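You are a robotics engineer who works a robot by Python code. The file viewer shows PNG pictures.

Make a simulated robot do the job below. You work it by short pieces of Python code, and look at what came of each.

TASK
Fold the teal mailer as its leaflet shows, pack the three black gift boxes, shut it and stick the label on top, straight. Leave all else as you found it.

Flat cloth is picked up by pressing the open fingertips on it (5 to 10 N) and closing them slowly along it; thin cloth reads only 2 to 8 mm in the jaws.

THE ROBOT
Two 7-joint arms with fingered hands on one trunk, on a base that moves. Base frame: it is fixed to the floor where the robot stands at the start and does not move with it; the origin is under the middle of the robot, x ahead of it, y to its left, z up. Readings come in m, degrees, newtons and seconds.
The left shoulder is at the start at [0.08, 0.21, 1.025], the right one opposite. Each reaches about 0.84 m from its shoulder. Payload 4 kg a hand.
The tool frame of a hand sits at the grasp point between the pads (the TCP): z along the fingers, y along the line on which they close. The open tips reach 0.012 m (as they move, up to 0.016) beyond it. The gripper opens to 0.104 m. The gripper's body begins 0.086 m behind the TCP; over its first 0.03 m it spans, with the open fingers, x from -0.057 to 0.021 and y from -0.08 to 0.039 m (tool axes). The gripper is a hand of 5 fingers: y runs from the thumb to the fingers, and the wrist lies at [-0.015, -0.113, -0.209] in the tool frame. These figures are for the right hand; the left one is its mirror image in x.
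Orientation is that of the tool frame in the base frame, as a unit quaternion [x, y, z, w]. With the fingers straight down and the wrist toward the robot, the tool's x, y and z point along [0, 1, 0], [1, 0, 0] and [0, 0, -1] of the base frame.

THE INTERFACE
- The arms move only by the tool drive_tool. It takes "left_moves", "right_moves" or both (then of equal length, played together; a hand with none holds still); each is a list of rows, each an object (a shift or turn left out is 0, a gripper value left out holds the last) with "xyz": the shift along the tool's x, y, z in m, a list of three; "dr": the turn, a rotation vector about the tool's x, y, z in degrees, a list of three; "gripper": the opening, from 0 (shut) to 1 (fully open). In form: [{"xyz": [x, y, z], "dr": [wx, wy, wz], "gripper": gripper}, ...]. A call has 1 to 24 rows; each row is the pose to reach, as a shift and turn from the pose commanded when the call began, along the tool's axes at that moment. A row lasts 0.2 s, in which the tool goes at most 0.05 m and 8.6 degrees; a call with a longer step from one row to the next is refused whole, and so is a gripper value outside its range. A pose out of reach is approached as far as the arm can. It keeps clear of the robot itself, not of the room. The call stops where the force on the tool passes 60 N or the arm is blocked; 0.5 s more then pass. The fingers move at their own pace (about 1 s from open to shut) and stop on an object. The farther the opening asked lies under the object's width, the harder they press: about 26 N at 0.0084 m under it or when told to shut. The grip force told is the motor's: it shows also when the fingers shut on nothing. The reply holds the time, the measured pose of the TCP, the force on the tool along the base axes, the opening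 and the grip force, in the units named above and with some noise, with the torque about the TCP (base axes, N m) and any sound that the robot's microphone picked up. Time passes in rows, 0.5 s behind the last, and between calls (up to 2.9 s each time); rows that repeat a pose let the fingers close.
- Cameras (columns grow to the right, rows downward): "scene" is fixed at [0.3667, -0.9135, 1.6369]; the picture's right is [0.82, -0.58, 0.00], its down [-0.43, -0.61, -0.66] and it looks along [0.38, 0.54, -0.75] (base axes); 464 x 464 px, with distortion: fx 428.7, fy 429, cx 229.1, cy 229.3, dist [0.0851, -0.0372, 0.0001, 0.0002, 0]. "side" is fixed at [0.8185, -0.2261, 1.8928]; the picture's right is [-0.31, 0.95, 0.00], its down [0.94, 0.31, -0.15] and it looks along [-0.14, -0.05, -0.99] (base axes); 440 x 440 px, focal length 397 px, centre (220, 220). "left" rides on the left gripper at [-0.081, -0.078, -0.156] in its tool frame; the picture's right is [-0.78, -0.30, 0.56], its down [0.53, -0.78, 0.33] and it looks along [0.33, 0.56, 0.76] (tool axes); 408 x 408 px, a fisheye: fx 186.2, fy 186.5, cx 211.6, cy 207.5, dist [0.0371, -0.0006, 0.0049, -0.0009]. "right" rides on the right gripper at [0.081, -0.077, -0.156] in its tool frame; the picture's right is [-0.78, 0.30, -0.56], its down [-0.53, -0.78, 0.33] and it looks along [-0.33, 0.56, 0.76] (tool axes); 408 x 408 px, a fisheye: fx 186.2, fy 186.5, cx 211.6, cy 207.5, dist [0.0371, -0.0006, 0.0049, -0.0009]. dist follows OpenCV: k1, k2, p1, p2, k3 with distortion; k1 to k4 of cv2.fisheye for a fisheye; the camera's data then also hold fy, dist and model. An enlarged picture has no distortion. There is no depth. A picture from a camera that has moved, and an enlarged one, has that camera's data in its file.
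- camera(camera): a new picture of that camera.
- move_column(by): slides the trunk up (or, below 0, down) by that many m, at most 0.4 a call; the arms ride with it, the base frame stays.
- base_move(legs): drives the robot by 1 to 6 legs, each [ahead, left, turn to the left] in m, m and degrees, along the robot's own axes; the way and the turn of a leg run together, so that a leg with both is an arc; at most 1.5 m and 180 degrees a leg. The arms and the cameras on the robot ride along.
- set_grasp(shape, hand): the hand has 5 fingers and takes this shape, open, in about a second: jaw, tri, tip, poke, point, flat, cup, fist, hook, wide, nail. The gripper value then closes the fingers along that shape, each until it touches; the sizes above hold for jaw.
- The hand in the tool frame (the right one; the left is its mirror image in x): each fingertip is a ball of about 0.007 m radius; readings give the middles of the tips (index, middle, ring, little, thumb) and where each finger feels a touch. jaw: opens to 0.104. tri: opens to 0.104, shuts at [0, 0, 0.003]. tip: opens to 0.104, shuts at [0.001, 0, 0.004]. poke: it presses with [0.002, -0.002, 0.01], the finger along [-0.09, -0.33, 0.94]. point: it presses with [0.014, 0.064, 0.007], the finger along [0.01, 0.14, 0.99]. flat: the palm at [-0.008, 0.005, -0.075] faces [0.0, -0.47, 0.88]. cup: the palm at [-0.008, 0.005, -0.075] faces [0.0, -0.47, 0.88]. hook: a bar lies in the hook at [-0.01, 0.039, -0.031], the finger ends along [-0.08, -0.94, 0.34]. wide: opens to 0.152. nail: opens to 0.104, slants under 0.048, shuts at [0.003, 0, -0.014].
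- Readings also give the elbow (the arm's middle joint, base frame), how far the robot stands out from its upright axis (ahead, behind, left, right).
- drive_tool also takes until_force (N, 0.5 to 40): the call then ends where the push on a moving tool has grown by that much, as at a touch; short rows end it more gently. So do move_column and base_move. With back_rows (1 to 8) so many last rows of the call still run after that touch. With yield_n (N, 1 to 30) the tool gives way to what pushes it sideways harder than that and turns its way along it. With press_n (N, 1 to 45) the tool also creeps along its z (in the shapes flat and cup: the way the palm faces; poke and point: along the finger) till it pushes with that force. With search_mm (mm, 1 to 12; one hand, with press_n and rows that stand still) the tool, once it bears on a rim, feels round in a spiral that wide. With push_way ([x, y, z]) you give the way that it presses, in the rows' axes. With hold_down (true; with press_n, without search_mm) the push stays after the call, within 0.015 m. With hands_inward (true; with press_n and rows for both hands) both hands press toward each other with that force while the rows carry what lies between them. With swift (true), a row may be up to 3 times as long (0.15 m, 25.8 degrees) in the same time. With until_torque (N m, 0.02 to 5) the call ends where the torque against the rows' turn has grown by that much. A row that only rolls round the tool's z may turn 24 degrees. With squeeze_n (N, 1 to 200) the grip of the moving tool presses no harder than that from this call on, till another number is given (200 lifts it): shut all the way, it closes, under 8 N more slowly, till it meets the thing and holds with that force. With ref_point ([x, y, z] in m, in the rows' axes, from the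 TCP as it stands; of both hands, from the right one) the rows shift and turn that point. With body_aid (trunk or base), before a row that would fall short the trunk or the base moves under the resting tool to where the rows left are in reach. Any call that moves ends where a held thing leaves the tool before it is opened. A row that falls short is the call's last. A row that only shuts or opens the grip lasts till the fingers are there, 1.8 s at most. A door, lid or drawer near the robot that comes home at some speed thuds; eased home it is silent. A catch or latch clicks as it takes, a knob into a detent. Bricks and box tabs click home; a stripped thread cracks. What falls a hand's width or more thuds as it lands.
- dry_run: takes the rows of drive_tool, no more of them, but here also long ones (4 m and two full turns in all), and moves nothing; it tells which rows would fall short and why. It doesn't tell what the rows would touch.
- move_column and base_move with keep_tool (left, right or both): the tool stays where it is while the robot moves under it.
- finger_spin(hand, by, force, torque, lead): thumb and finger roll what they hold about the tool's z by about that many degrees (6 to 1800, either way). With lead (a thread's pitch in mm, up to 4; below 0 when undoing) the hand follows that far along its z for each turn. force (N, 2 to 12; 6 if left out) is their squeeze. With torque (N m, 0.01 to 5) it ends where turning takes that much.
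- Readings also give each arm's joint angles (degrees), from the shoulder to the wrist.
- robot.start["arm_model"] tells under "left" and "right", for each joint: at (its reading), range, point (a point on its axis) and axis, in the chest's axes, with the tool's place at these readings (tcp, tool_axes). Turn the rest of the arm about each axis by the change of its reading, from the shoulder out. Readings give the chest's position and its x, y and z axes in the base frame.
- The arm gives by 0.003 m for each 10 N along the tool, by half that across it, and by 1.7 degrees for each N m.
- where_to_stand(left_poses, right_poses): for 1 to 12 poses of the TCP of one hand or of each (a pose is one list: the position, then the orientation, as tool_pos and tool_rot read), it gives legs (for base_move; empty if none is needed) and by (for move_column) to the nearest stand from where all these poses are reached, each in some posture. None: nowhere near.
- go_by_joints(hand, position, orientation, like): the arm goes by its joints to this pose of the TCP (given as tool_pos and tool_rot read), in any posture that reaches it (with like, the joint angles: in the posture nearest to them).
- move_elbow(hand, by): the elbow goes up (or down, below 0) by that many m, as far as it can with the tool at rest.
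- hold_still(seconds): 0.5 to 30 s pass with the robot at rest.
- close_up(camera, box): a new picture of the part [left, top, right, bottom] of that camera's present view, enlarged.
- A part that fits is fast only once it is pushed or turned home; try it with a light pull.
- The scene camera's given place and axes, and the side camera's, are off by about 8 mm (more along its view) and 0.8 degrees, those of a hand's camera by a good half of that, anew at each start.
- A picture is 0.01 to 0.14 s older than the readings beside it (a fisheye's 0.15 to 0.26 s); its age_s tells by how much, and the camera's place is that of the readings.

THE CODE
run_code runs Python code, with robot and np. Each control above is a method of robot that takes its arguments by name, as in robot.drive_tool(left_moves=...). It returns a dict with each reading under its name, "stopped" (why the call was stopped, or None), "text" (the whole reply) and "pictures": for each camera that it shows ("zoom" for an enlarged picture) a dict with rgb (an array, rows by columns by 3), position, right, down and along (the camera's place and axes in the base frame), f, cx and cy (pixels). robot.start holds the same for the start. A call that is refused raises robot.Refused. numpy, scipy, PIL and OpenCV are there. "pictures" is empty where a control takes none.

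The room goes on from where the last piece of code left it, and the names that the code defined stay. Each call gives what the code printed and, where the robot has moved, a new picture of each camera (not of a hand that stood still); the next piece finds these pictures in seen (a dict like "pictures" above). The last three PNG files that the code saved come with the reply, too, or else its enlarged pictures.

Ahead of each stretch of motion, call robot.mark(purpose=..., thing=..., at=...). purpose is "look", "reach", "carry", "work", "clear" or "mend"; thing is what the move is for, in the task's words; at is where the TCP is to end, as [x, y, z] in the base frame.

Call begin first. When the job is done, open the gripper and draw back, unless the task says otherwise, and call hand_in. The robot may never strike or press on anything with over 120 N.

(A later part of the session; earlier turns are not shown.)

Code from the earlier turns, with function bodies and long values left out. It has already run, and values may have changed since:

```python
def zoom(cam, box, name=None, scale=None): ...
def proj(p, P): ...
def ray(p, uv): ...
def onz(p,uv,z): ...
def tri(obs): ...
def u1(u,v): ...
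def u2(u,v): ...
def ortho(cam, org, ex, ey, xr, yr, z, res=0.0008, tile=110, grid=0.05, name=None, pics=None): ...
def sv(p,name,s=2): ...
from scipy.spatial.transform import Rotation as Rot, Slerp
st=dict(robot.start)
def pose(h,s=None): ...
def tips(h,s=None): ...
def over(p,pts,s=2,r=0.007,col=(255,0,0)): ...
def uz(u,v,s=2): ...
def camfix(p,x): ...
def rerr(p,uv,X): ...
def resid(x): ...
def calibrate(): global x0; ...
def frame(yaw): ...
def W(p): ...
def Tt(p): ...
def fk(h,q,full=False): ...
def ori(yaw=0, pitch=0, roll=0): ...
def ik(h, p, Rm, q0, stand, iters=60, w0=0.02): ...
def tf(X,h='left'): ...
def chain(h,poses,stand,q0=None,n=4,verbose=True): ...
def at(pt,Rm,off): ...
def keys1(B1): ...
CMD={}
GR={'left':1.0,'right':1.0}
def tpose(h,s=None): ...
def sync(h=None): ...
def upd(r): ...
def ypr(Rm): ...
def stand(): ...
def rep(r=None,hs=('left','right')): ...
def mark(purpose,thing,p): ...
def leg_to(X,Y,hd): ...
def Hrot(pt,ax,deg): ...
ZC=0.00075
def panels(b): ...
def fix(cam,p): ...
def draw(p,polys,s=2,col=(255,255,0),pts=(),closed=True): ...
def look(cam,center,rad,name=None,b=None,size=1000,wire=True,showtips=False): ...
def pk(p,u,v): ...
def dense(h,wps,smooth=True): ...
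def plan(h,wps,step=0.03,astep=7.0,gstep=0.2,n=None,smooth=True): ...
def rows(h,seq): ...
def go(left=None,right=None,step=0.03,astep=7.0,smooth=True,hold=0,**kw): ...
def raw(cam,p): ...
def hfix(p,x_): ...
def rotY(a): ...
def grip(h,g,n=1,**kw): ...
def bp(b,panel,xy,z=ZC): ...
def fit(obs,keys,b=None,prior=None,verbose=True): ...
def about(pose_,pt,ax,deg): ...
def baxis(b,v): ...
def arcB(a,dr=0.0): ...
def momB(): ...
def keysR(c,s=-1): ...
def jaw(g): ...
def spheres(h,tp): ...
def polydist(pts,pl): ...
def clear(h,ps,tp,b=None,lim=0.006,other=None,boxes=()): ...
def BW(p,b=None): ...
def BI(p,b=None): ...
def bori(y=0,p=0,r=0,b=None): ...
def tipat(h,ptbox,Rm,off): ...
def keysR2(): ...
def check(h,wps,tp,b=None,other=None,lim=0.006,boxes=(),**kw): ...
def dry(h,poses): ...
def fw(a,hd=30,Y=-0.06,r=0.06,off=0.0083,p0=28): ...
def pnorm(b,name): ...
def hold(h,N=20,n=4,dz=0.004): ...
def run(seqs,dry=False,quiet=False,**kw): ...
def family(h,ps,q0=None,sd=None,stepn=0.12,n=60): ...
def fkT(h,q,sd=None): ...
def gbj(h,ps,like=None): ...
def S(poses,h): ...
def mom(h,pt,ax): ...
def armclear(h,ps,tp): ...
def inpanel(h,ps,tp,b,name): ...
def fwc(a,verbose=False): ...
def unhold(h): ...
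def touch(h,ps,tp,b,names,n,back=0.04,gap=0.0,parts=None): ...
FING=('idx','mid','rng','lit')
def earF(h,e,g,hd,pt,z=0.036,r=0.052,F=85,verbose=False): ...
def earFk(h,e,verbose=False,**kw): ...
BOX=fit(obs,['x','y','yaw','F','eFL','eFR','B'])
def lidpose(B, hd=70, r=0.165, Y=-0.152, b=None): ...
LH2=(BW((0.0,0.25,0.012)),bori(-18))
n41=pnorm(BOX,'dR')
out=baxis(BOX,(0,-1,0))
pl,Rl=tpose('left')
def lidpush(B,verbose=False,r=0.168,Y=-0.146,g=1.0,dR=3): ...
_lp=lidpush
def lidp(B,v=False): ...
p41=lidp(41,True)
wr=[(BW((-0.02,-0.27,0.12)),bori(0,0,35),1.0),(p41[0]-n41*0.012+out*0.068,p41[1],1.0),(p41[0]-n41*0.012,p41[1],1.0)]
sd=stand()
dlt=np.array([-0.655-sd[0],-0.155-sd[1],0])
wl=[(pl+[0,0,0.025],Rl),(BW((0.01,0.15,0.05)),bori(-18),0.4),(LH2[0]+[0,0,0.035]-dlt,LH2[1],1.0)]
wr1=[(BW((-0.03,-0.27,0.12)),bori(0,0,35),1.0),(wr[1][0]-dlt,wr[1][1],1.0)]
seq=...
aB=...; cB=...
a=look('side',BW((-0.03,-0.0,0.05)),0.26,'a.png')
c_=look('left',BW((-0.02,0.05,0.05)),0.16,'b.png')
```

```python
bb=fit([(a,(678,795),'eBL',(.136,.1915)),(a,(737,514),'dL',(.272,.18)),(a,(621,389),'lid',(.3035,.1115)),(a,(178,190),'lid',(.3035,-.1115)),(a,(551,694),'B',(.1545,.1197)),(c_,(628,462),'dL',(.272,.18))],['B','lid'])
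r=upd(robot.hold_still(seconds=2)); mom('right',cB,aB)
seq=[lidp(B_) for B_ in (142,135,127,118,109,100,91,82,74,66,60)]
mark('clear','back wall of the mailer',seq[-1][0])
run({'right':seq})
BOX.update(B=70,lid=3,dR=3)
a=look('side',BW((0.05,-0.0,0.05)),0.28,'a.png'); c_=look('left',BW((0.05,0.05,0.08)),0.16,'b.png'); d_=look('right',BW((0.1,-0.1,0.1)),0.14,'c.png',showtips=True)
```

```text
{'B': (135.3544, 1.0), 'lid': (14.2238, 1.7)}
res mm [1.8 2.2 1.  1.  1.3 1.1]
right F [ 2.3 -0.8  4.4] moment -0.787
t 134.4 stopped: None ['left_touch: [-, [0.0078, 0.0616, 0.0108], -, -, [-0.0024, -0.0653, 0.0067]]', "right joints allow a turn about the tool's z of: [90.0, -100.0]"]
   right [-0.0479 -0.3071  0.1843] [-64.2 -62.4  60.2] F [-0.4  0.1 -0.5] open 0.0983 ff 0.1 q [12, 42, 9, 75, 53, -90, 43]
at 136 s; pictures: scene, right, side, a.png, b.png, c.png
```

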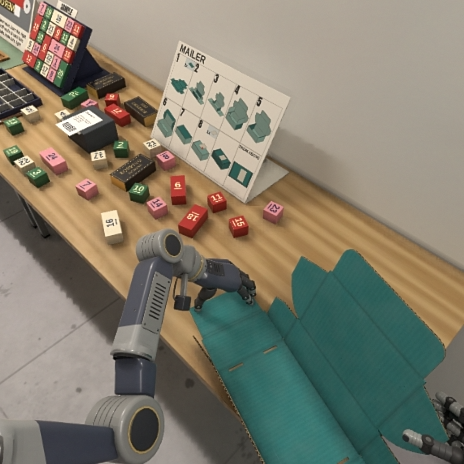

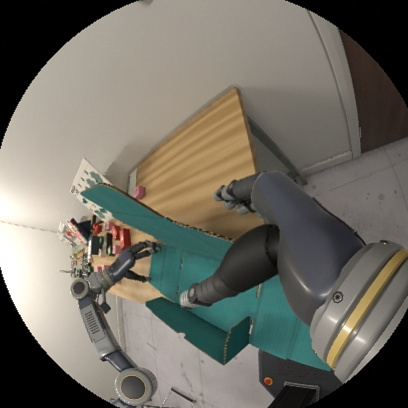

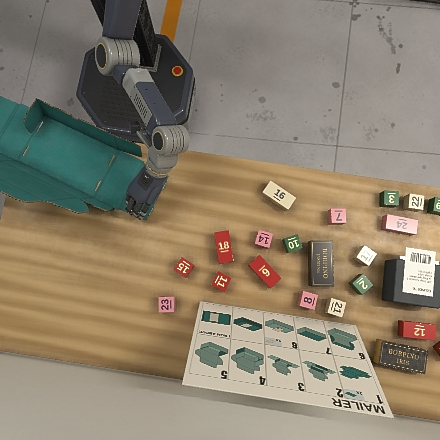

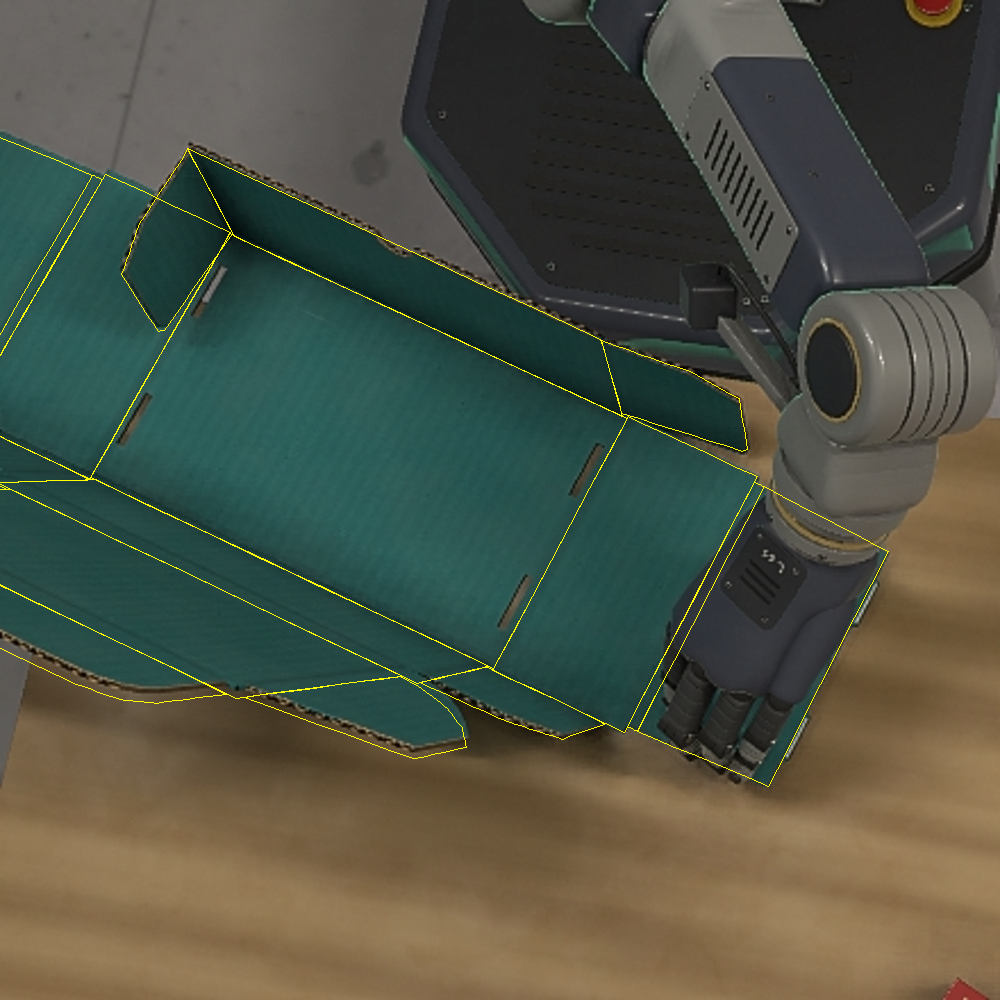

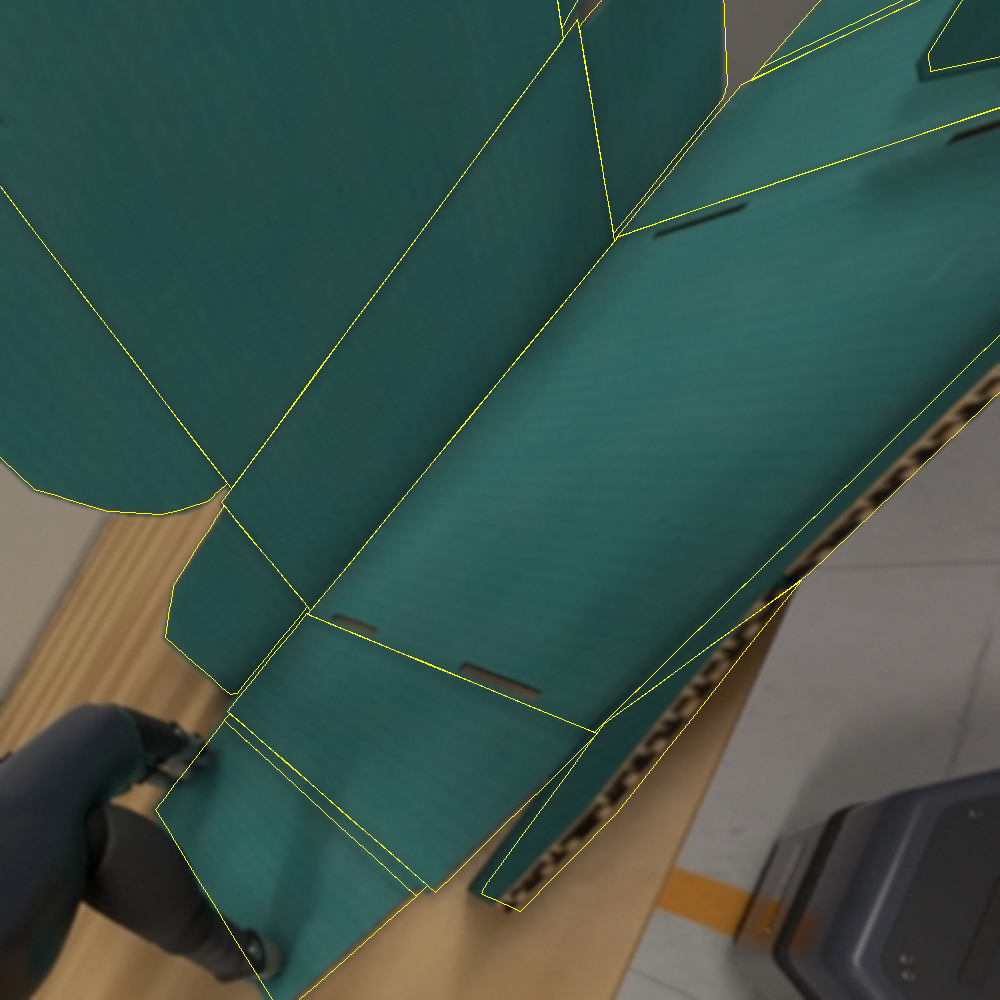

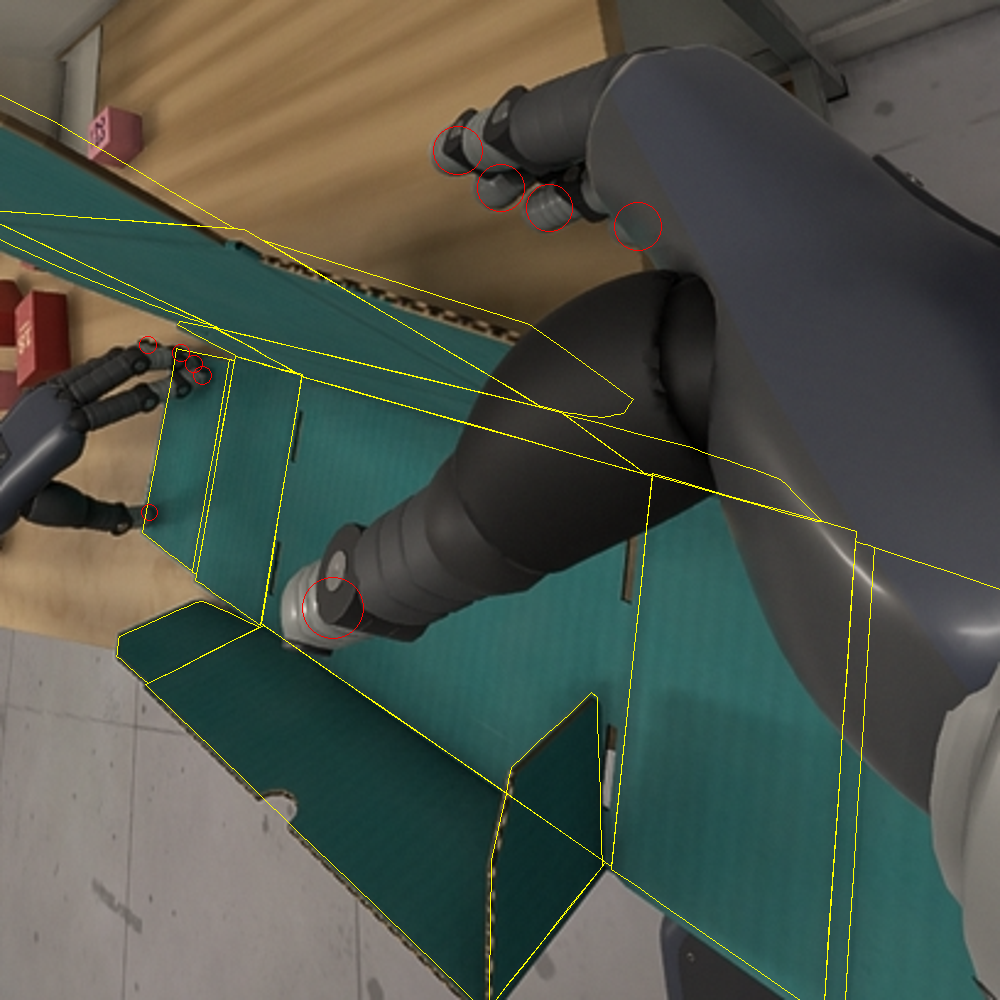

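```python
BOX=fit([(a,(562,736),'eBL',(.136,.1915)),(a,(416,747),'dL',(.272,.18)),(a,(230,686),'lid',(.3035,.1115)),(c_,(165,636),'eBL',(.136,.1915)),(d_,(236,241),'lid',(.3035,-.1115))],['B','lid']); BOX['dR']=5
def earB(h,e,verbose=False,z=0.046,r=0.05,B=None,roll=68,hd=-5):
    s=1 if h=='left' else -1; nm='eB'+('L' if s>0 else 'R'); b=dict(BOX,B=B or float(np.interp(e,[0,40,90,130],[74,82,76,80]))); b[nm]=e
    g=float(np.interp(e,[0,95,120,140,158],[0.66,0.66,0.48,0.34,0.2]))
    n=pnorm(b,nm); P_=bp(b,nm,(0.0765+z,s*(0.1197+r)))-n*0.0085
    Rm=bori(-s*hd,0,-s*roll); tp=jaw(g); ps=(P_-Rm@(tp[4]*[-s,1,1]),Rm)
    ps,info=touch(h,ps,tp,b,[nm],n,back=0.025,gap=0.0005,parts=('thb',))
    if verbose: print(e,info,clear(h,ps,tp,b,lim=0.005),np.round(inpanel(h,ps,tp,b,'B')[1],3))
    return (ps[0],ps[1],g)
EB=[0,12,26,40,54,68,82,96,110,122,134,144,152,157]
for e in EB: earB('right',e,True)
```

```text
{'B': (71.6055, 1.0), 'lid': (2.2407, 1.5)}
res mm [0.6 1.7 3.9 1.1 1. ]
0 ('thb2', 'eBR', -11) {'thb2:eBR': 1} [ 0.135 -0.18  -0.101]
12 ('thb2', 'eBR', -5) {'thb2:eBR': 0} [ 0.132 -0.181 -0.086]
26 ('thb2', 'eBR', -1) {'thb2:eBR': 0, 'thbT:eBR': 1} [ 0.127 -0.179 -0.07 ]
40 ('thbT', 'eBR', 0) {'thb2:eBR': 2, 'thbT:eBR': 0} [ 0.123 -0.173 -0.058]
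54 ('thbT', 'eBR', 0) {'thb2:eBR': 3, 'thbT:eBR': 1} [ 0.126 -0.166 -0.048]
68 ('thbT', 'eBR', 0) {'thb2:eBR': 4, 'thbT:eBR': 0} [ 0.128 -0.156 -0.04 ]
82 ('thbT', 'eBR', 0) {'thbT:eBR': 0} [ 0.131 -0.145 -0.034]
96 ('thbT', 'eBR', 0) {'thbT:eBR': 0} [ 0.131 -0.133 -0.031]
110 ('thbT', 'eBR', 0) {'thbT:eBR': 1} [ 0.127 -0.12  -0.022]
122 ('thbT', 'eBR', 0) {'thbT:eBR': 0} [ 0.124 -0.109 -0.016]
134 ('thbT', 'eBR', 0) {'idx2:B': 5, 'idxT:B': 3, 'idx1:dR': 4, 'thbT:eBR': 1} [ 0.121 -0.099 -0.013]
144 ('thbT', 'eBR', 0) {'idx2:B': 3, 'idxT:B': 1, 'midT:B': 3, 'idx1:dR': 1, 'palm:dR': 0, 'thbT:eBR': 0} [ 0.12  -0.091 -0.011]
152 ('thbT', 'eBR', 0) {'idx2:B': 2, 'idxT:B': 0, 'midT:B': 2, 'rngT:B': 5, 'idx1:dR': -1, 'palm:dR': -3, 'thbT:eBR': 0} [ 0.119 -0.086 -0.01 ]
157 ('thbT', 'eBR', 0) {'idx2:B': 2, 'idxT:B': -1, 'midT:B': 2, 'rngT:B': 4, 'idx1:dR': 0, 'palm:dR': -4, 'thbT:eBR': 0} [ 0.118 -0.083 -0.009]
at 136 s; pictures: none, as the robot has not moved
```

```python
def earBk(h,e,v=False): return earB(h,e,v,z=0.043,roll=float(np.interp(e,[0,90,140],[66,70,78])),hd=float(np.interp(e,[0,50,150],[12,0,-2])))
seqB=[earBk('right',e,e in(0,12,110,134,144,157)) for e in EB]
nB=pnorm(dict(BOX,B=72),'eBR'); out=baxis(BOX,(0,-1,0)); p0=seqB[0][0]-nB*0.014
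pr_,Rr=CMD['right']
wr=[(pr_+out*0.062,Rr,0.9),(p0+out*0.05+[0,0,0.03],seqB[0][1],0.66),(p0+out*0.035,seqB[0][1],0.66),(p0,seqB[0][1],0.66)]
check('right',wr,None)
seq=plan('right',wr,step=0.025)
print(dry('right',seq[1::2]+seqB))
```

```text
0 ('thb2', 'eBR', -4) {'thb2:eBR': 0, 'thbT:eBR': 5} [ 0.132 -0.155 -0.094]
12 ('thb2', 'eBR', -1) {'thb2:eBR': 1, 'thbT:eBR': 2} [ 0.129 -0.16  -0.082]
110 ('thbT', 'eBR', 0) {'thbT:eBR': 0} [ 0.124 -0.114 -0.022]
134 ('thbT', 'eBR', 0) {'idxT:B': 3, 'thbT:eBR': 1} [ 0.118 -0.094 -0.013]
144 ('thbT', 'eBR', 0) {'idx2:B': 3, 'idxT:B': 1, 'midT:B': 4, 'thbT:eBR': 1, 'lit2:table': 4, 'litT:table': 4} [ 0.117 -0.087 -0.011]
157 ('thbT', 'eBR', 0) {'idx2:B': 2, 'idxT:B': -1, 'midT:B': 2, 'thbT:eBR': 0, 'lit2:table': 2, 'litT:table': 2} [ 0.115 -0.079 -0.01 ]
every row is in reach
at 138 s; pictures: scene, side
```

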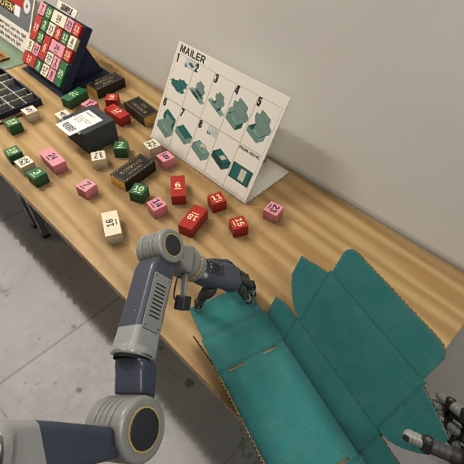

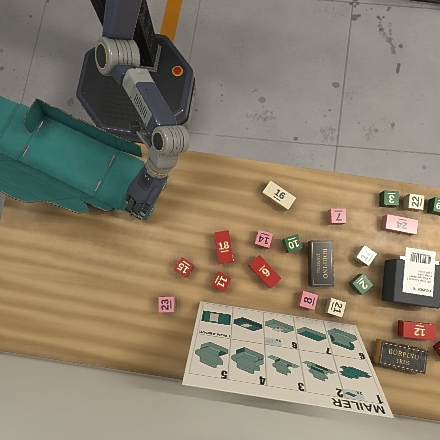

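```python
def earBk(h,e,v=False): return earB(h,e,v,z=0.046,roll=float(np.interp(e,[0,90,140],[66,70,76])),hd=float(np.interp(e,[0,50,150],[12,0,-2])))
seqB=[earBk('right',e,e in(157,)) for e in EB]; p0=seqB[0][0]-nB*0.014
wr=[(pr_+out*0.062,Rr,0.9),(p0+out*0.05+[0,0,0.03],seqB[0][1],0.66),(p0+out*0.035,seqB[0][1],0.66),(p0,seqB[0][1],0.66)]
if go(right=wr,step=0.025,dry=True):
    mark('reach','right back ear of the mailer',p0)
    r=go(right=wr,step=0.025)
    print(np.round(inpanel('right',tpose('right'),np.array(st['right_fingertips']),BOX,'eBR'),3))
    if not r.get('failed') and run({'right':seqB},dry=True):
        mark('work','right back ear of the mailer',seqB[-1][0])
        run({'right':seqB+[seqB[-1]]*3})
BOX.update(eBR=157,B=80)
a=look('side',BW((0.05,-0.05,0.05)),0.22,'a.png'); c_=look('left',BW((0.05,-0.09,0.05)),0.12,'b.png'); d_=look('right',BW((0.05,-0.09,0.04)),0.08,'c.png',showtips=True)
```

```text
157 ('thbT', 'eBR', 0) {'idx2:B': 2, 'idxT:B': -1, 'midT:B': 2, 'thbT:eBR': 0} [ 0.118 -0.08  -0.01 ]
11 rows; dry: ['every row is in reach']
t 142.9 stopped: None ['left_touch: [-, [0.0079, 0.062, 0.0123], -, -, [-0.0046, -0.0669, 0.0068]]', "right joints allow a turn about the tool's z of: [110.0, -50.0]"]
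   right [-0.0224 -0.331   0.0376] [-4.7 -0.2 66. ] F [-0.1  0.2  0.3] open 0.0704 ff 0.1 q [12, 34, 13, 56, 63, -70, -9]
[[ 0.153 -0.148 -0.1  ]
 [ 0.139 -0.154 -0.106]
 [ 0.128 -0.165 -0.113]
 [ 0.121 -0.182 -0.121]
 [ 0.123 -0.169 -0.024]]
14 rows; dry: ['every row is in reach']
t 146.9 stopped: None ['left_touch: [-, [0.0079, 0.0616, 0.0109], -, -, [-0.0036, -0.0658, 0.007]]', 'right_touch: [[0.0068, 0.0094, 0.0034], -, -, -, [0.0003, -0.0113, 0.0031]]', "right joints allow a turn about the tool's z of: [180.0, -110.0]"]
   right [-0.075  -0.2295  0.0499] [-17.8   0.8  76. ] F [ 2.  -0.4  1.1] open 0.0224 ff 11.3 q [-4, 9, 8, 82, 69, -40, 7]
at 148 s; pictures: scene, right, side, a.png, b.png, c.png
```

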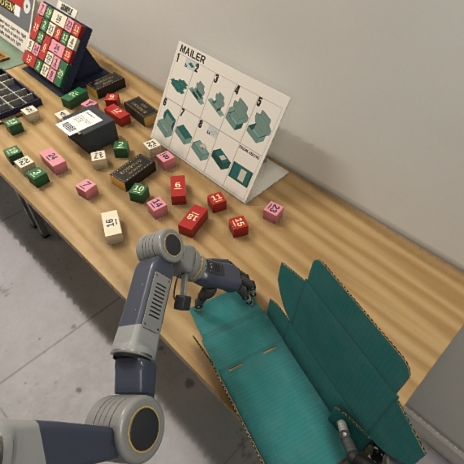

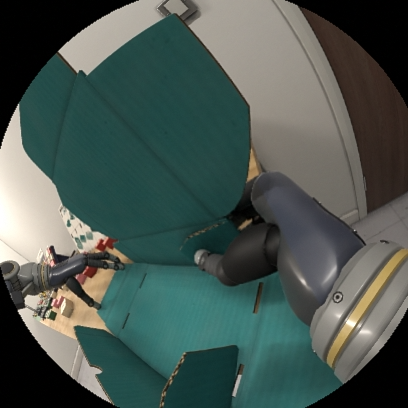

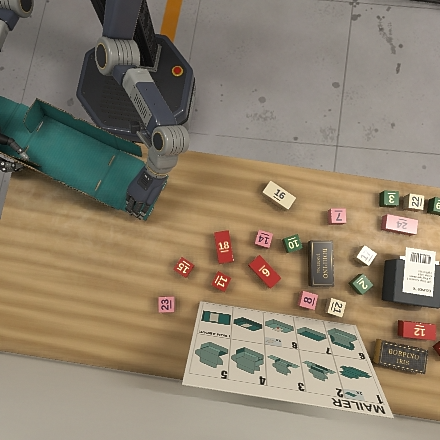

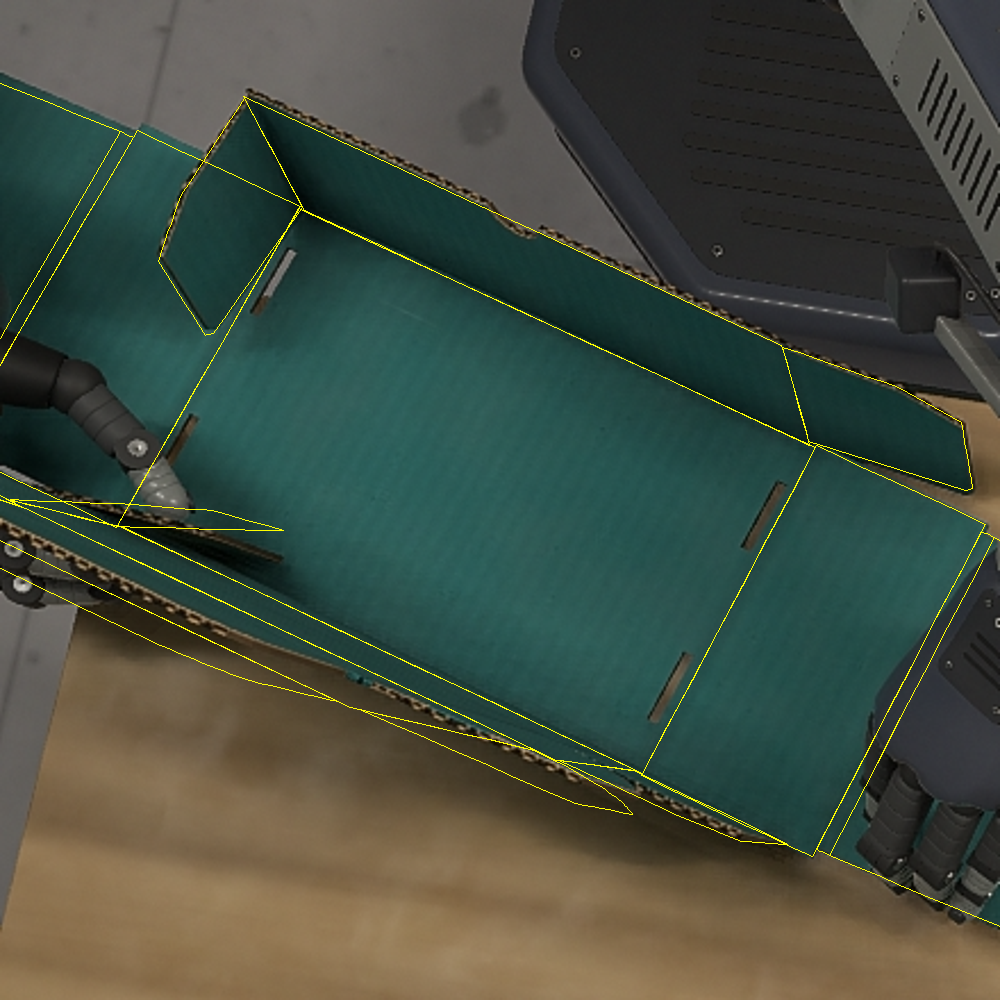

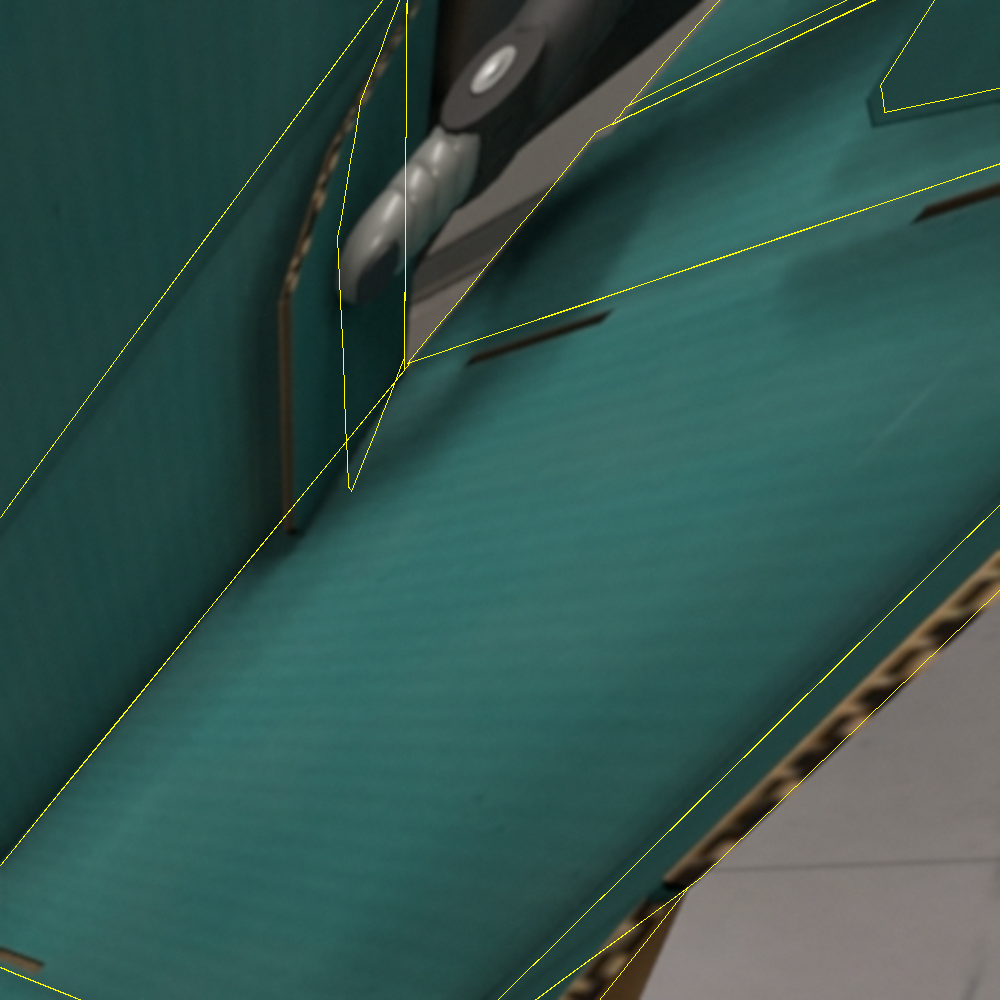

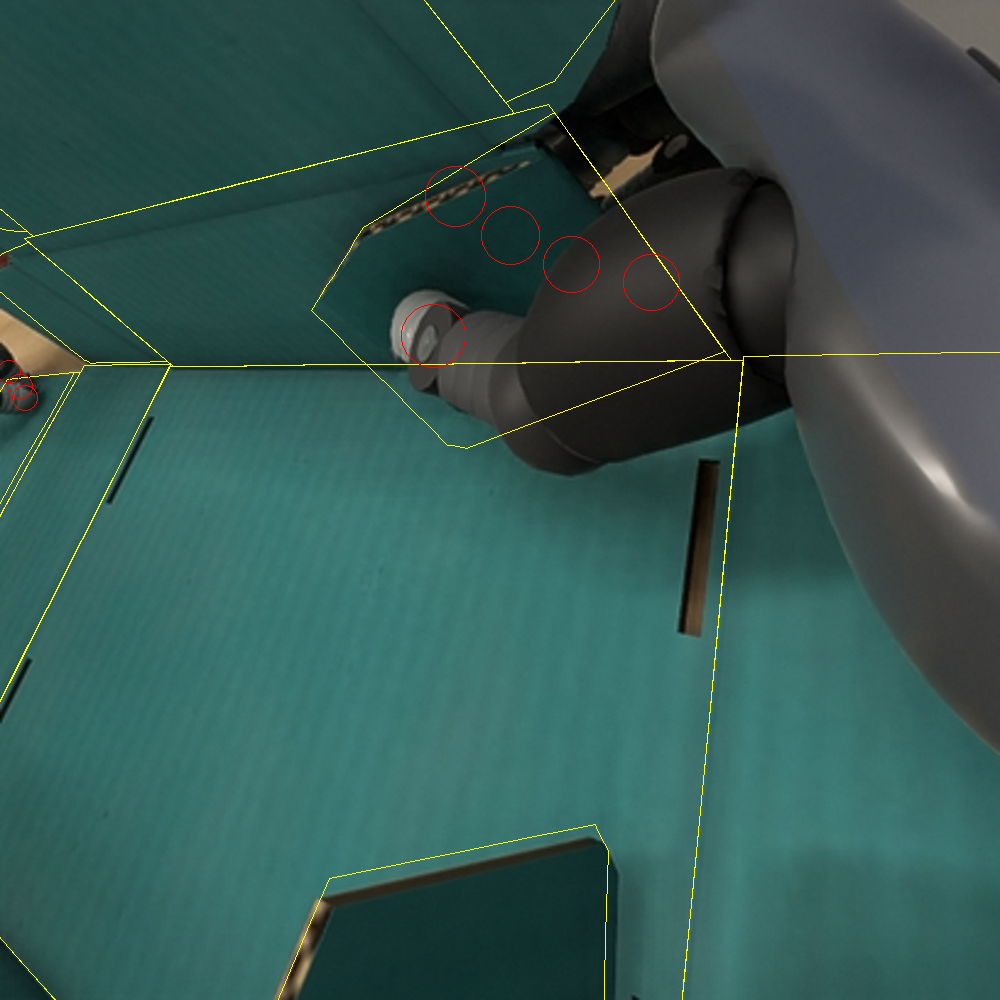

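```python
back=[earBk('right',e) for e in (150,138,124,110,95,80)]
back.append((back[-1][0]+out*0.02,back[-1][1],0.66)); back.append((back[-1][0]+out*0.02,back[-1][1],0.66))
mark('clear','right back ear of the mailer',back[-1][0])
run({'right':back})
BOX.update(eBR=92,B=71)
a=look('side',BW((0.03,-0.05,0.05)),0.22,'a.png'); c_=look('left',BW((0.02,-0.10,0.05)),0.13,'b.png'); d_=look('right',BW((0.02,-0.11,0.04)),0.1,'c.png',showtips=True)
```

```text
t 150.7 stopped: None ['left_touch: [-, [0.008, 0.0617, 0.0121], -, -, [-0.0027, -0.0663, 0.0074]]', "right joints allow a turn about the tool's z of: [170.0, -110.0]"]
   right [-0.0982 -0.3254  0.0594] [-16.9   0.5  69.7] F [-0.1 -0.6 -0.3] open 0.0666 ff 0.2 q [8, 11, 15, 87, 64, -61, 6]
at 152 s; pictures: scene, right, side, a.png, b.png, c.png
```

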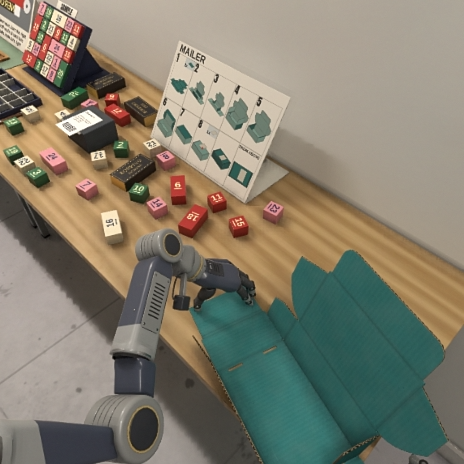

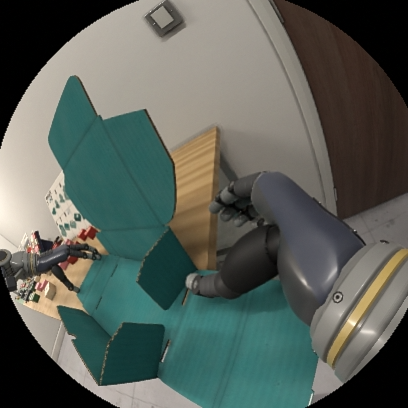

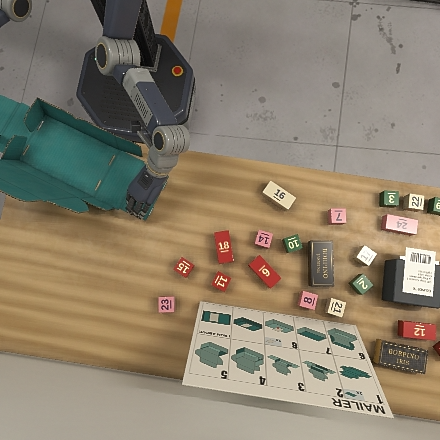

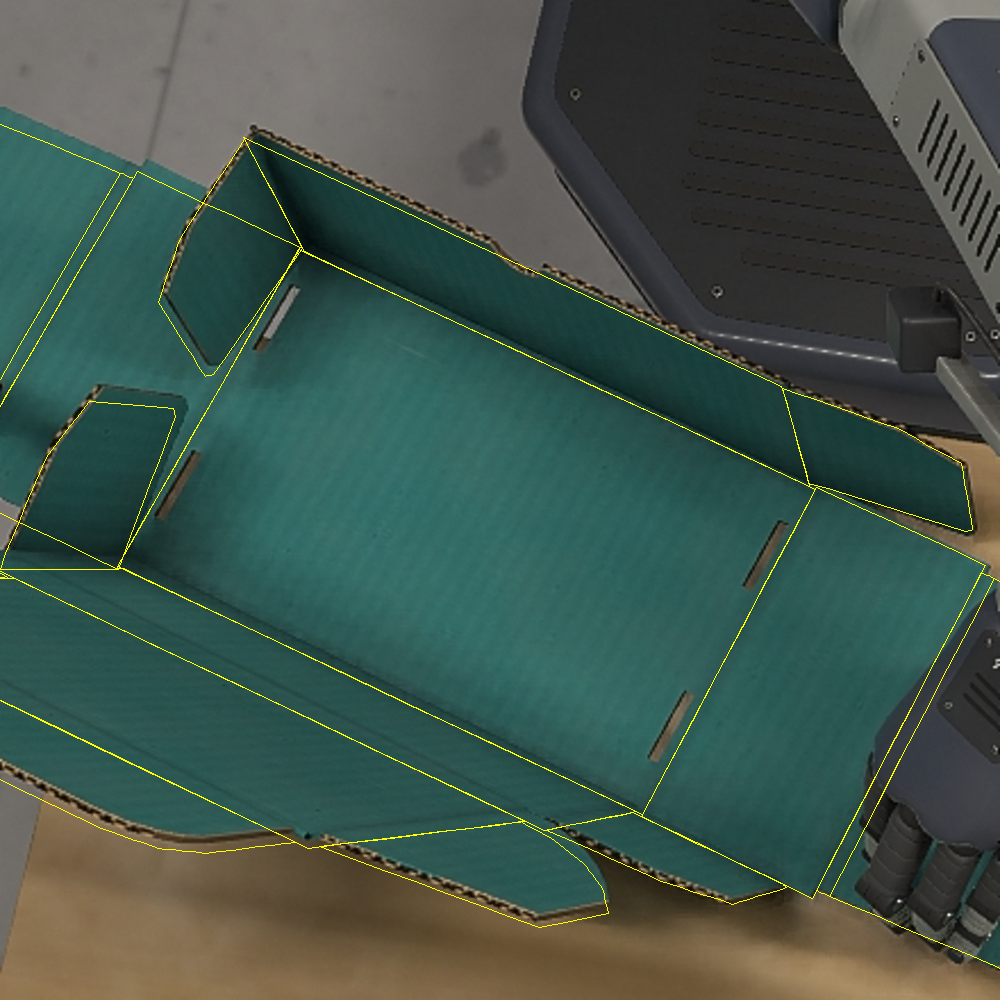

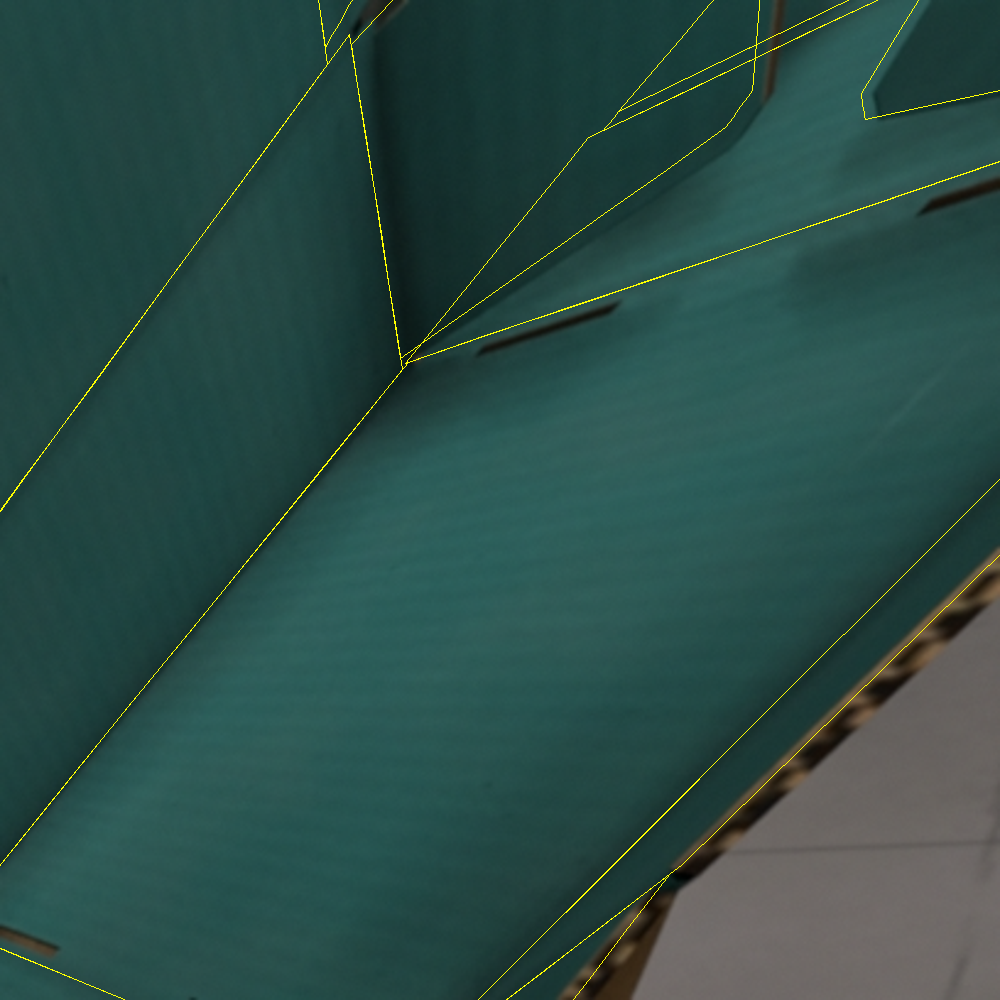

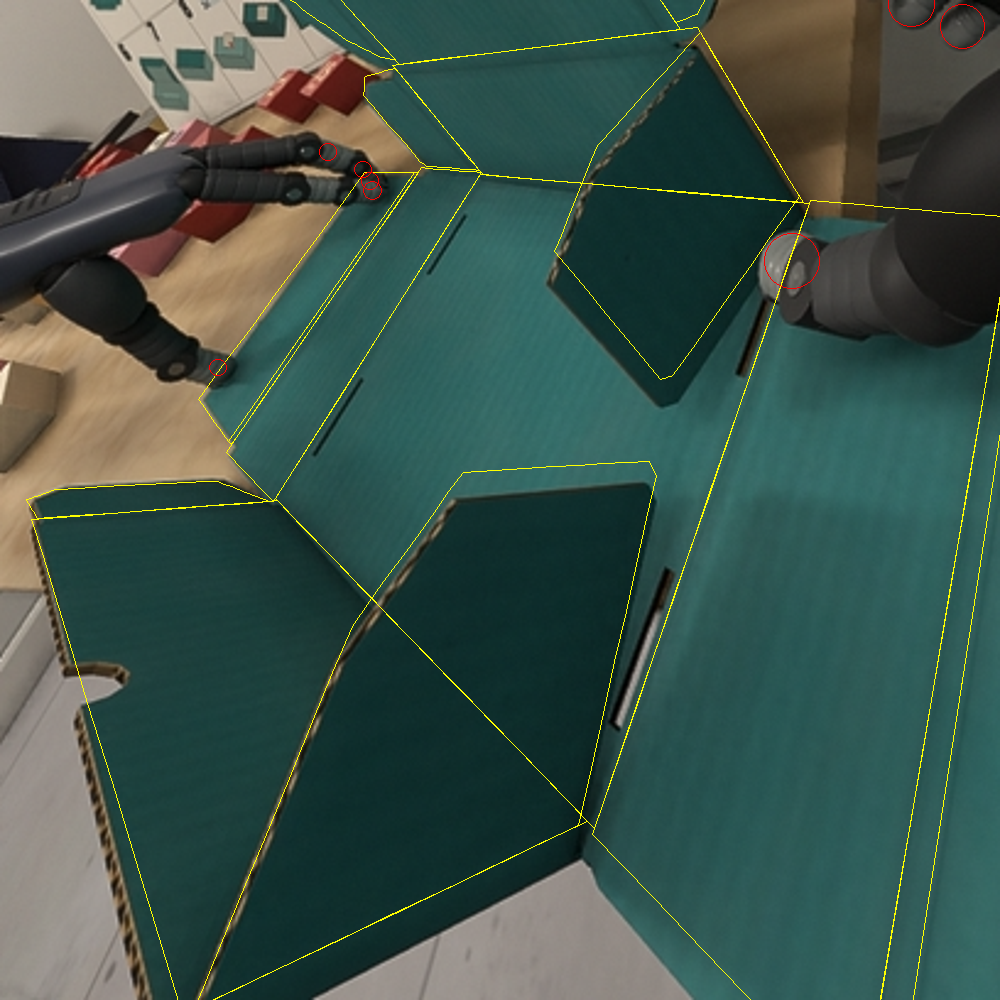

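```python
obs=[(a,(765,554),'base',(-.04,.116)),(a,(671,726),'base',(.04,.116)),(a,(277,318),'base',(-.04,-.116)),(a,(179,485),'base',(.04,-.116)),(a,(253,128),'F',(-.1535,-.1197)),(a,(163,292),'eFR',(-.136,-.1915)),(a,(100,387),'eBR',(.136,-.1915)),(a,(185,398),'eBR',(.081,-.1905)),(a,(540,916),'dL',(.272,.18)),(a,(302,832),'lid',(.3035,.1115)),(a,(731,900),'eBL',(.136,.1915)),(a,(148,158),'oR',(-.0775,-.201)),
(d_,(452,501),'eFR',(-.136,-.1915)),(d_,(549,284),'eBR',(.136,-.1915)),(d_,(667,405),'eBR',(.081,-.1905))]
BOX=fit(obs,['x','y','yaw','F','B','lid','eFR','eBR'])
def endstate(S_,o,psi,b=None):
    b=dict(b or BOX); b['o'+S_]=o; b['s'+S_]=psi/2; b['i'+S_]=psi/2; return b
def endpose(h,o,psi,hd,pt,g=None,ri=0.045,X=0.0,verbose=False,thumbgap=0.0005,other=None):
    s=1 if h=='left' else -1; S_='L' if s>0 else 'R'; b=endstate(S_,o,psi); n=pnorm(b,'i'+S_); mir=np.array([-s,1,1])
    Rm=bori(-s*hd,pt); P_=bp(b,'i'+S_,(X,s*(0.207+ri)))-n*0.0085
    def mk(g):
        tp=jaw(g); ps,info=touch(h,(P_-Rm@(tp[1]*mir),Rm),tp,b,['i'+S_],n,back=0.06,gap=0.0005,parts=FING); return ps,info,tp
    if g is None:
        lo,hi=0,1
        for _ in range(14):
            g=(lo+hi)/2; ps,info,tp=mk(g); d=-inpanel(h,ps,tp,b,'o'+S_)[4,2]+ZC-0.0083
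            if d>thumbgap: hi=g
            else: lo=g
    ps,info,tp=mk(g)
    if verbose: print(o,psi,'g %.2f'%g,info,'ri',np.round(s*inpanel(h,ps,tp,b,'i'+S_)[:3,1]-0.207,3),'thumb',np.round(BI(ps[0]+Rm@(tp[4]*mir)),3),clear(h,ps,tp,b,lim=0.004,other=other))
    return (ps[0],ps[1],float(g))
LH=(BW((-0.008,0.035,0.012)),bori(-30))
ENDK=[(0,0,65,58,0.9,0.035),(10,6,65,58,0.9,0.035),(22,10,68,57,0.85,0.036),(35,12,72,56,0.8,0.038),(48,12,76,55,0.75,0.04),(61,12,80,54,0.7,0.042),(74,12,84,53,0.65,0.044),(86,12,88,52,0.6,0.045),(93,20,90,50,0.56,0.045),(93,35,90,47,0.54,0.045),(93,50,90,44,0.52,0.045),(92,65,90,40,0.52,0.045),
(90,80,90,35,None,0.045),(90,95,90,30,None,0.045),(90,110,90,24,None,0.045),(90,125,90,18,None,0.045),(90,140,90,12,None,0.045),(90,155,90,6,None,0.045),(90,168,90,2,None,0.045),(90,178,90,0,None,0.045)]
seqR=[endpose('right',o,psi,hd,pt,g,ri,verbose=True,other=('left',LH,jaw(0.55))) for o,psi,hd,pt,g,ri in ENDK]
print([clear('left',LH,jaw(0.55),endstate('R',92,p_),lim=0.015) for p_ in (50,90)])
```

```text
{'x': (-0.1298, 0.4), 'y': (-0.1294, 0.4), 'yaw': (-17.573, 0.1), 'F': (77.8809, 0.5), 'B': (72.5954, 0.5), 'lid': (0.8829, 0.8), 'eFR': (91.3265, 0.9), 'eBR': (91.5291, 0.7)}
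res mm [1.1 0.4 0.7 0.6 0.2 0.3 1.1 0.7 0.9 1.7 0.9 0.6 0.2 0.8 1.2]
0 0 g 0.90 ('mid1', 'iR', -33) ri [0.029 0.035 0.045] thumb [-0.035 -0.291 -0.132] {'mid1:iR': 0, 'mid2:iR': 4}
10 6 g 0.90 ('mid1', 'iR', -23) ri [0.029 0.035 0.045] thumb [-0.035 -0.297 -0.096] {'mid1:iR': 0, 'mid2:iR': 2}
22 10 g 0.85 ('mid1', 'iR', -14) ri [0.031 0.036 0.045] thumb [-0.032 -0.292 -0.053] {'mid1:iR': 1, 'mid2:iR': 1}
35 12 g 0.80 ('mid2', 'iR', -7) ri [0.035 0.038 0.046] thumb [-0.028 -0.279 -0.013] {'idx2:iR': 2, 'idxT:iR': 3, 'mid2:iR': 1}
48 12 g 0.75 ('idx2', 'iR', -4) ri [0.039 0.04  0.046] thumb [-0.024 -0.26   0.017] {'idx2:iR': 0, 'idxT:iR': 1, 'mid2:iR': 2}
61 12 g 0.70 ('idxT', 'iR', -3) ri [0.042 0.042 0.047] thumb [-0.02  -0.236  0.042] {'idx2:iR': 1, 'idxT:iR': 0, 'mid2:iR': 2, 'midT:iR': 3}
74 12 g 0.65 ('idxT', 'iR', -2) ri [0.044 0.044 0.047] thumb [-0.016 -0.208  0.06 ] {'idx2:iR': 2, 'idxT:iR': 0, 'mid2:iR': 3, 'midT:iR': 2}
86 12 g 0.60 ('idxT', 'iR', 0) ri [0.045 0.045 0.048] thumb [-0.013 -0.179  0.071] {'idx2:iR': 3, 'idxT:iR': 0, 'mid2:iR': 3, 'midT:iR': 1}
93 20 g 0.56 ('midT', 'iR', 0) ri [0.045 0.045 0.047] thumb [-0.011 -0.156  0.075] {'idxT:iR': 1, 'mid2:iR': 4, 'midT:iR': 1}
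93 35 g 0.54 ('midT', 'iR', 0) ri [0.045 0.045 0.046] thumb [-0.011 -0.145  0.075] {'idxT:iR': 1, 'midT:iR': 1}
93 50 g 0.52 ('midT', 'iR', 0) ri [0.045 0.045 0.046] thumb [-0.011 -0.136  0.072] {'idxT:iR': 1, 'midT:iR': 1}
92 65 g 0.52 ('midT', 'iR', 0) ri [0.045 0.045 0.045] thumb [-0.011 -0.132  0.067] {'thbT:oR': 4, 'idxT:iR': 1, 'midT:iR': 1}
90 80 g 0.50 ('midT', 'iR', 0) ri [0.045 0.045 0.044] thumb [-0.011 -0.131  0.063] {'thbT:oR': 1, 'idxT:iR': 1, 'midT:iR': 1}
90 95 g 0.50 ('midT', 'iR', 0) ri [0.045 0.045 0.044] thumb [-0.011 -0.131  0.056] {'thbT:oR': 1, 'idxT:iR': 1, 'midT:iR': 0}
90 110 g 0.47 ('midT', 'iR', 0) ri [0.045 0.045 0.043] thumb [-0.011 -0.131  0.051] {'thbT:oR': 1, 'idxT:iR': 1, 'midT:iR': 0}
90 125 g 0.42 ('midT', 'iR', 0) ri [0.045 0.045 0.042] thumb [-0.011 -0.131  0.047] {'thbT:oR': 1, 'idxT:iR': 1, 'midT:iR': 1, 'rngT:iR': 4}
90 140 g 0.35 ('midT', 'iR', 0) ri [0.045 0.045 0.042] thumb [-0.011 -0.131  0.043] {'thbT:oR': 1, 'idxT:iR': 1, 'midT:iR': 1, 'rngT:iR': 3}
90 155 g 0.26 ('midT', 'iR', 0) ri [0.045 0.045 0.042] thumb [-0.011 -0.131  0.04 ] {'thb2:oR': 4, 'thbT:oR': 1, 'idxT:iR': 1, 'midT:iR': 0, 'rngT:iR': 3}
90 168 g 0.17 ('midT', 'iR', 0) ri [0.045 0.045 0.041] thumb [-0.011 -0.131  0.038] {'thb2:oR': 3, 'thbT:oR': 1, 'idxT:iR': 1, 'midT:iR': 0, 'rngT:iR': 2}
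90 178 g 0.10 ('midT', 'iR', 0) ri [0.045 0.045 0.041] thumb [-0.011 -0.131  0.036] {'idxT:eFR': 4, 'thb2:oR': 3, 'thbT:oR': 1, 'idxT:iR': 1, 'midT:iR': 1, 'rngT:iR': 2, 'litT:iR': 4}
[{'idx2:base': 5, 'idxT:base': 0, 'mid2:base': 4, 'midT:base': -1, 'rng2:base': 8, 'rngT:base': 3, 'thb2:base': 7, 'thbT:base': 1, 'idx2:table': 6, 'idxT:table': 1, 'mid2:table': 6, 'midT:table': 0, 'rng2:table': 9, 'rngT:table': 4, 'thb2:table': 9, 'thbT:table': 2}, {'idx2:base': 5, 'idxT:base': 0, 'mid2:base': 4, 'midT:base': -1, 'rng2:base': 8, 'rngT:base': 3, 'thb2:base': 7, 'thbT:base': 1, 'idx2:table': 6, 'idxT:table': 1, 'mid2:table': 6, 'midT:table': 0, 'rng2:table': 9, 'rngT:table': 4, 'thb2:table': 9, 'thbT:table': 2}]
at 152 s; pictures: none, as the robot has not moved
```

```python
out=baxis(BOX,(0,-1,0)); p0=seqR[0][0]-[0,0,0.008]; R0_=seqR[0][1]
pr_,Rr=CMD['right']
mid=Slerp([0,1],Rot.from_matrix([Rr,R0_]))(0.55).as_matrix()
wr=[(BW((0.01,-0.30,0.055)),mid,0.8),(p0+out*0.07+[0,0,0.05],R0_,0.9),(p0+out*0.05+[0,0,0.005],R0_,0.9),(p0,R0_,0.9)]
check('right',wr,None)
pl,Rl=unhold('left')
wl=[(pl+[0,0,0.03],Rl,1.0),(BW((-0.005,0.19,0.05)),bori(-22),0.55),(BW((-0.008,0.07,0.042)),bori(-30),0.55),(LH[0]+[0,0,0.007],LH[1],0.55)]
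check('left',wl,None,lim=0.005)
ok=go(left=wl,right=wr[:2],dry=True); print(dry('right',wr+seqR))
```

```text
12 rows; dry: ['every row is in reach']
every row is in reach
at 155 s; pictures: scene, side
```

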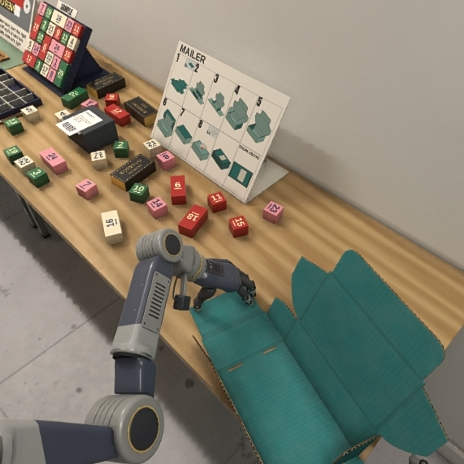

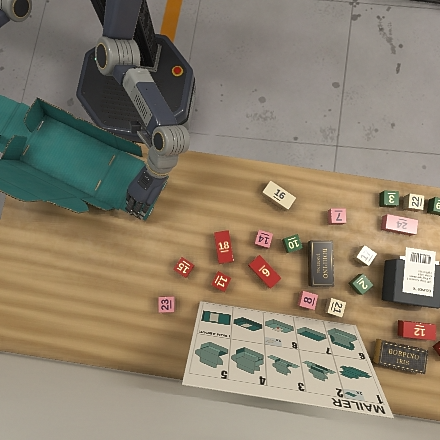

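```python
mark('reach','right end wall of the mailer',p0)
r=go(left=wl,right=wr[:2]); sync('left')
mark('work','hold the mailer base down',LH[0])
run({'left':[(CMD['left'][0]-[0,0,0.004],CMD['left'][1],GR['left'])]*5},press_n=24,hold_down=True)
a=look('side',BW((0.0,-0.05,0.05)),0.24,'a.png',showtips=True); c_=look('left',BW((0.0,-0.16,0.03)),0.13,'b.png',showtips=True)
```

```text
!! off left [-0.0016  0.     -0.0015] 2.1
!! off right [-0.0001  0.003  -0.0065] 0.2
t 158.2 stopped: None ["left joints allow a turn about the tool's z of: [130.0, -200.0]", "right joints allow a turn about the tool's z of: [200.0, -80.0]"]
   left [-0.1284 -0.0936  0.0175] [-47.2  -1.6  -1.2] F [-0.7 -0.9 -0.2] open 0.0568 ff 0.2 q [-40, 36, 48, 87, 3, -92, -53]
   right [-0.2537 -0.4399 -0.0487] [47.5 57.8 -0.1] F [-0.4  0.5 -0.3] open 0.092 ff 0.1 q [31, 9, 31, 61, 83, -109, -111]
t 159.7 stopped: None ['left_touch: [[-0.0102, 0.0358, 0.0116], [0.0126, 0.0331, 0.0111], -, -, [-0.0042, -0.0403, 0.012]]', "left joints allow a turn about the tool's z of: [120.0, -190.0]"]
   left [-0.1261 -0.0946  0.0122] [-47.1  -0.2  -0.9] F [-1.6  2.9 24.9] open 0.0557 ff 0.1 q [-40, 35, 48, 87, 5, -89, -53]
at 160 s; pictures: scene, right, left, side, a.png, b.png
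```

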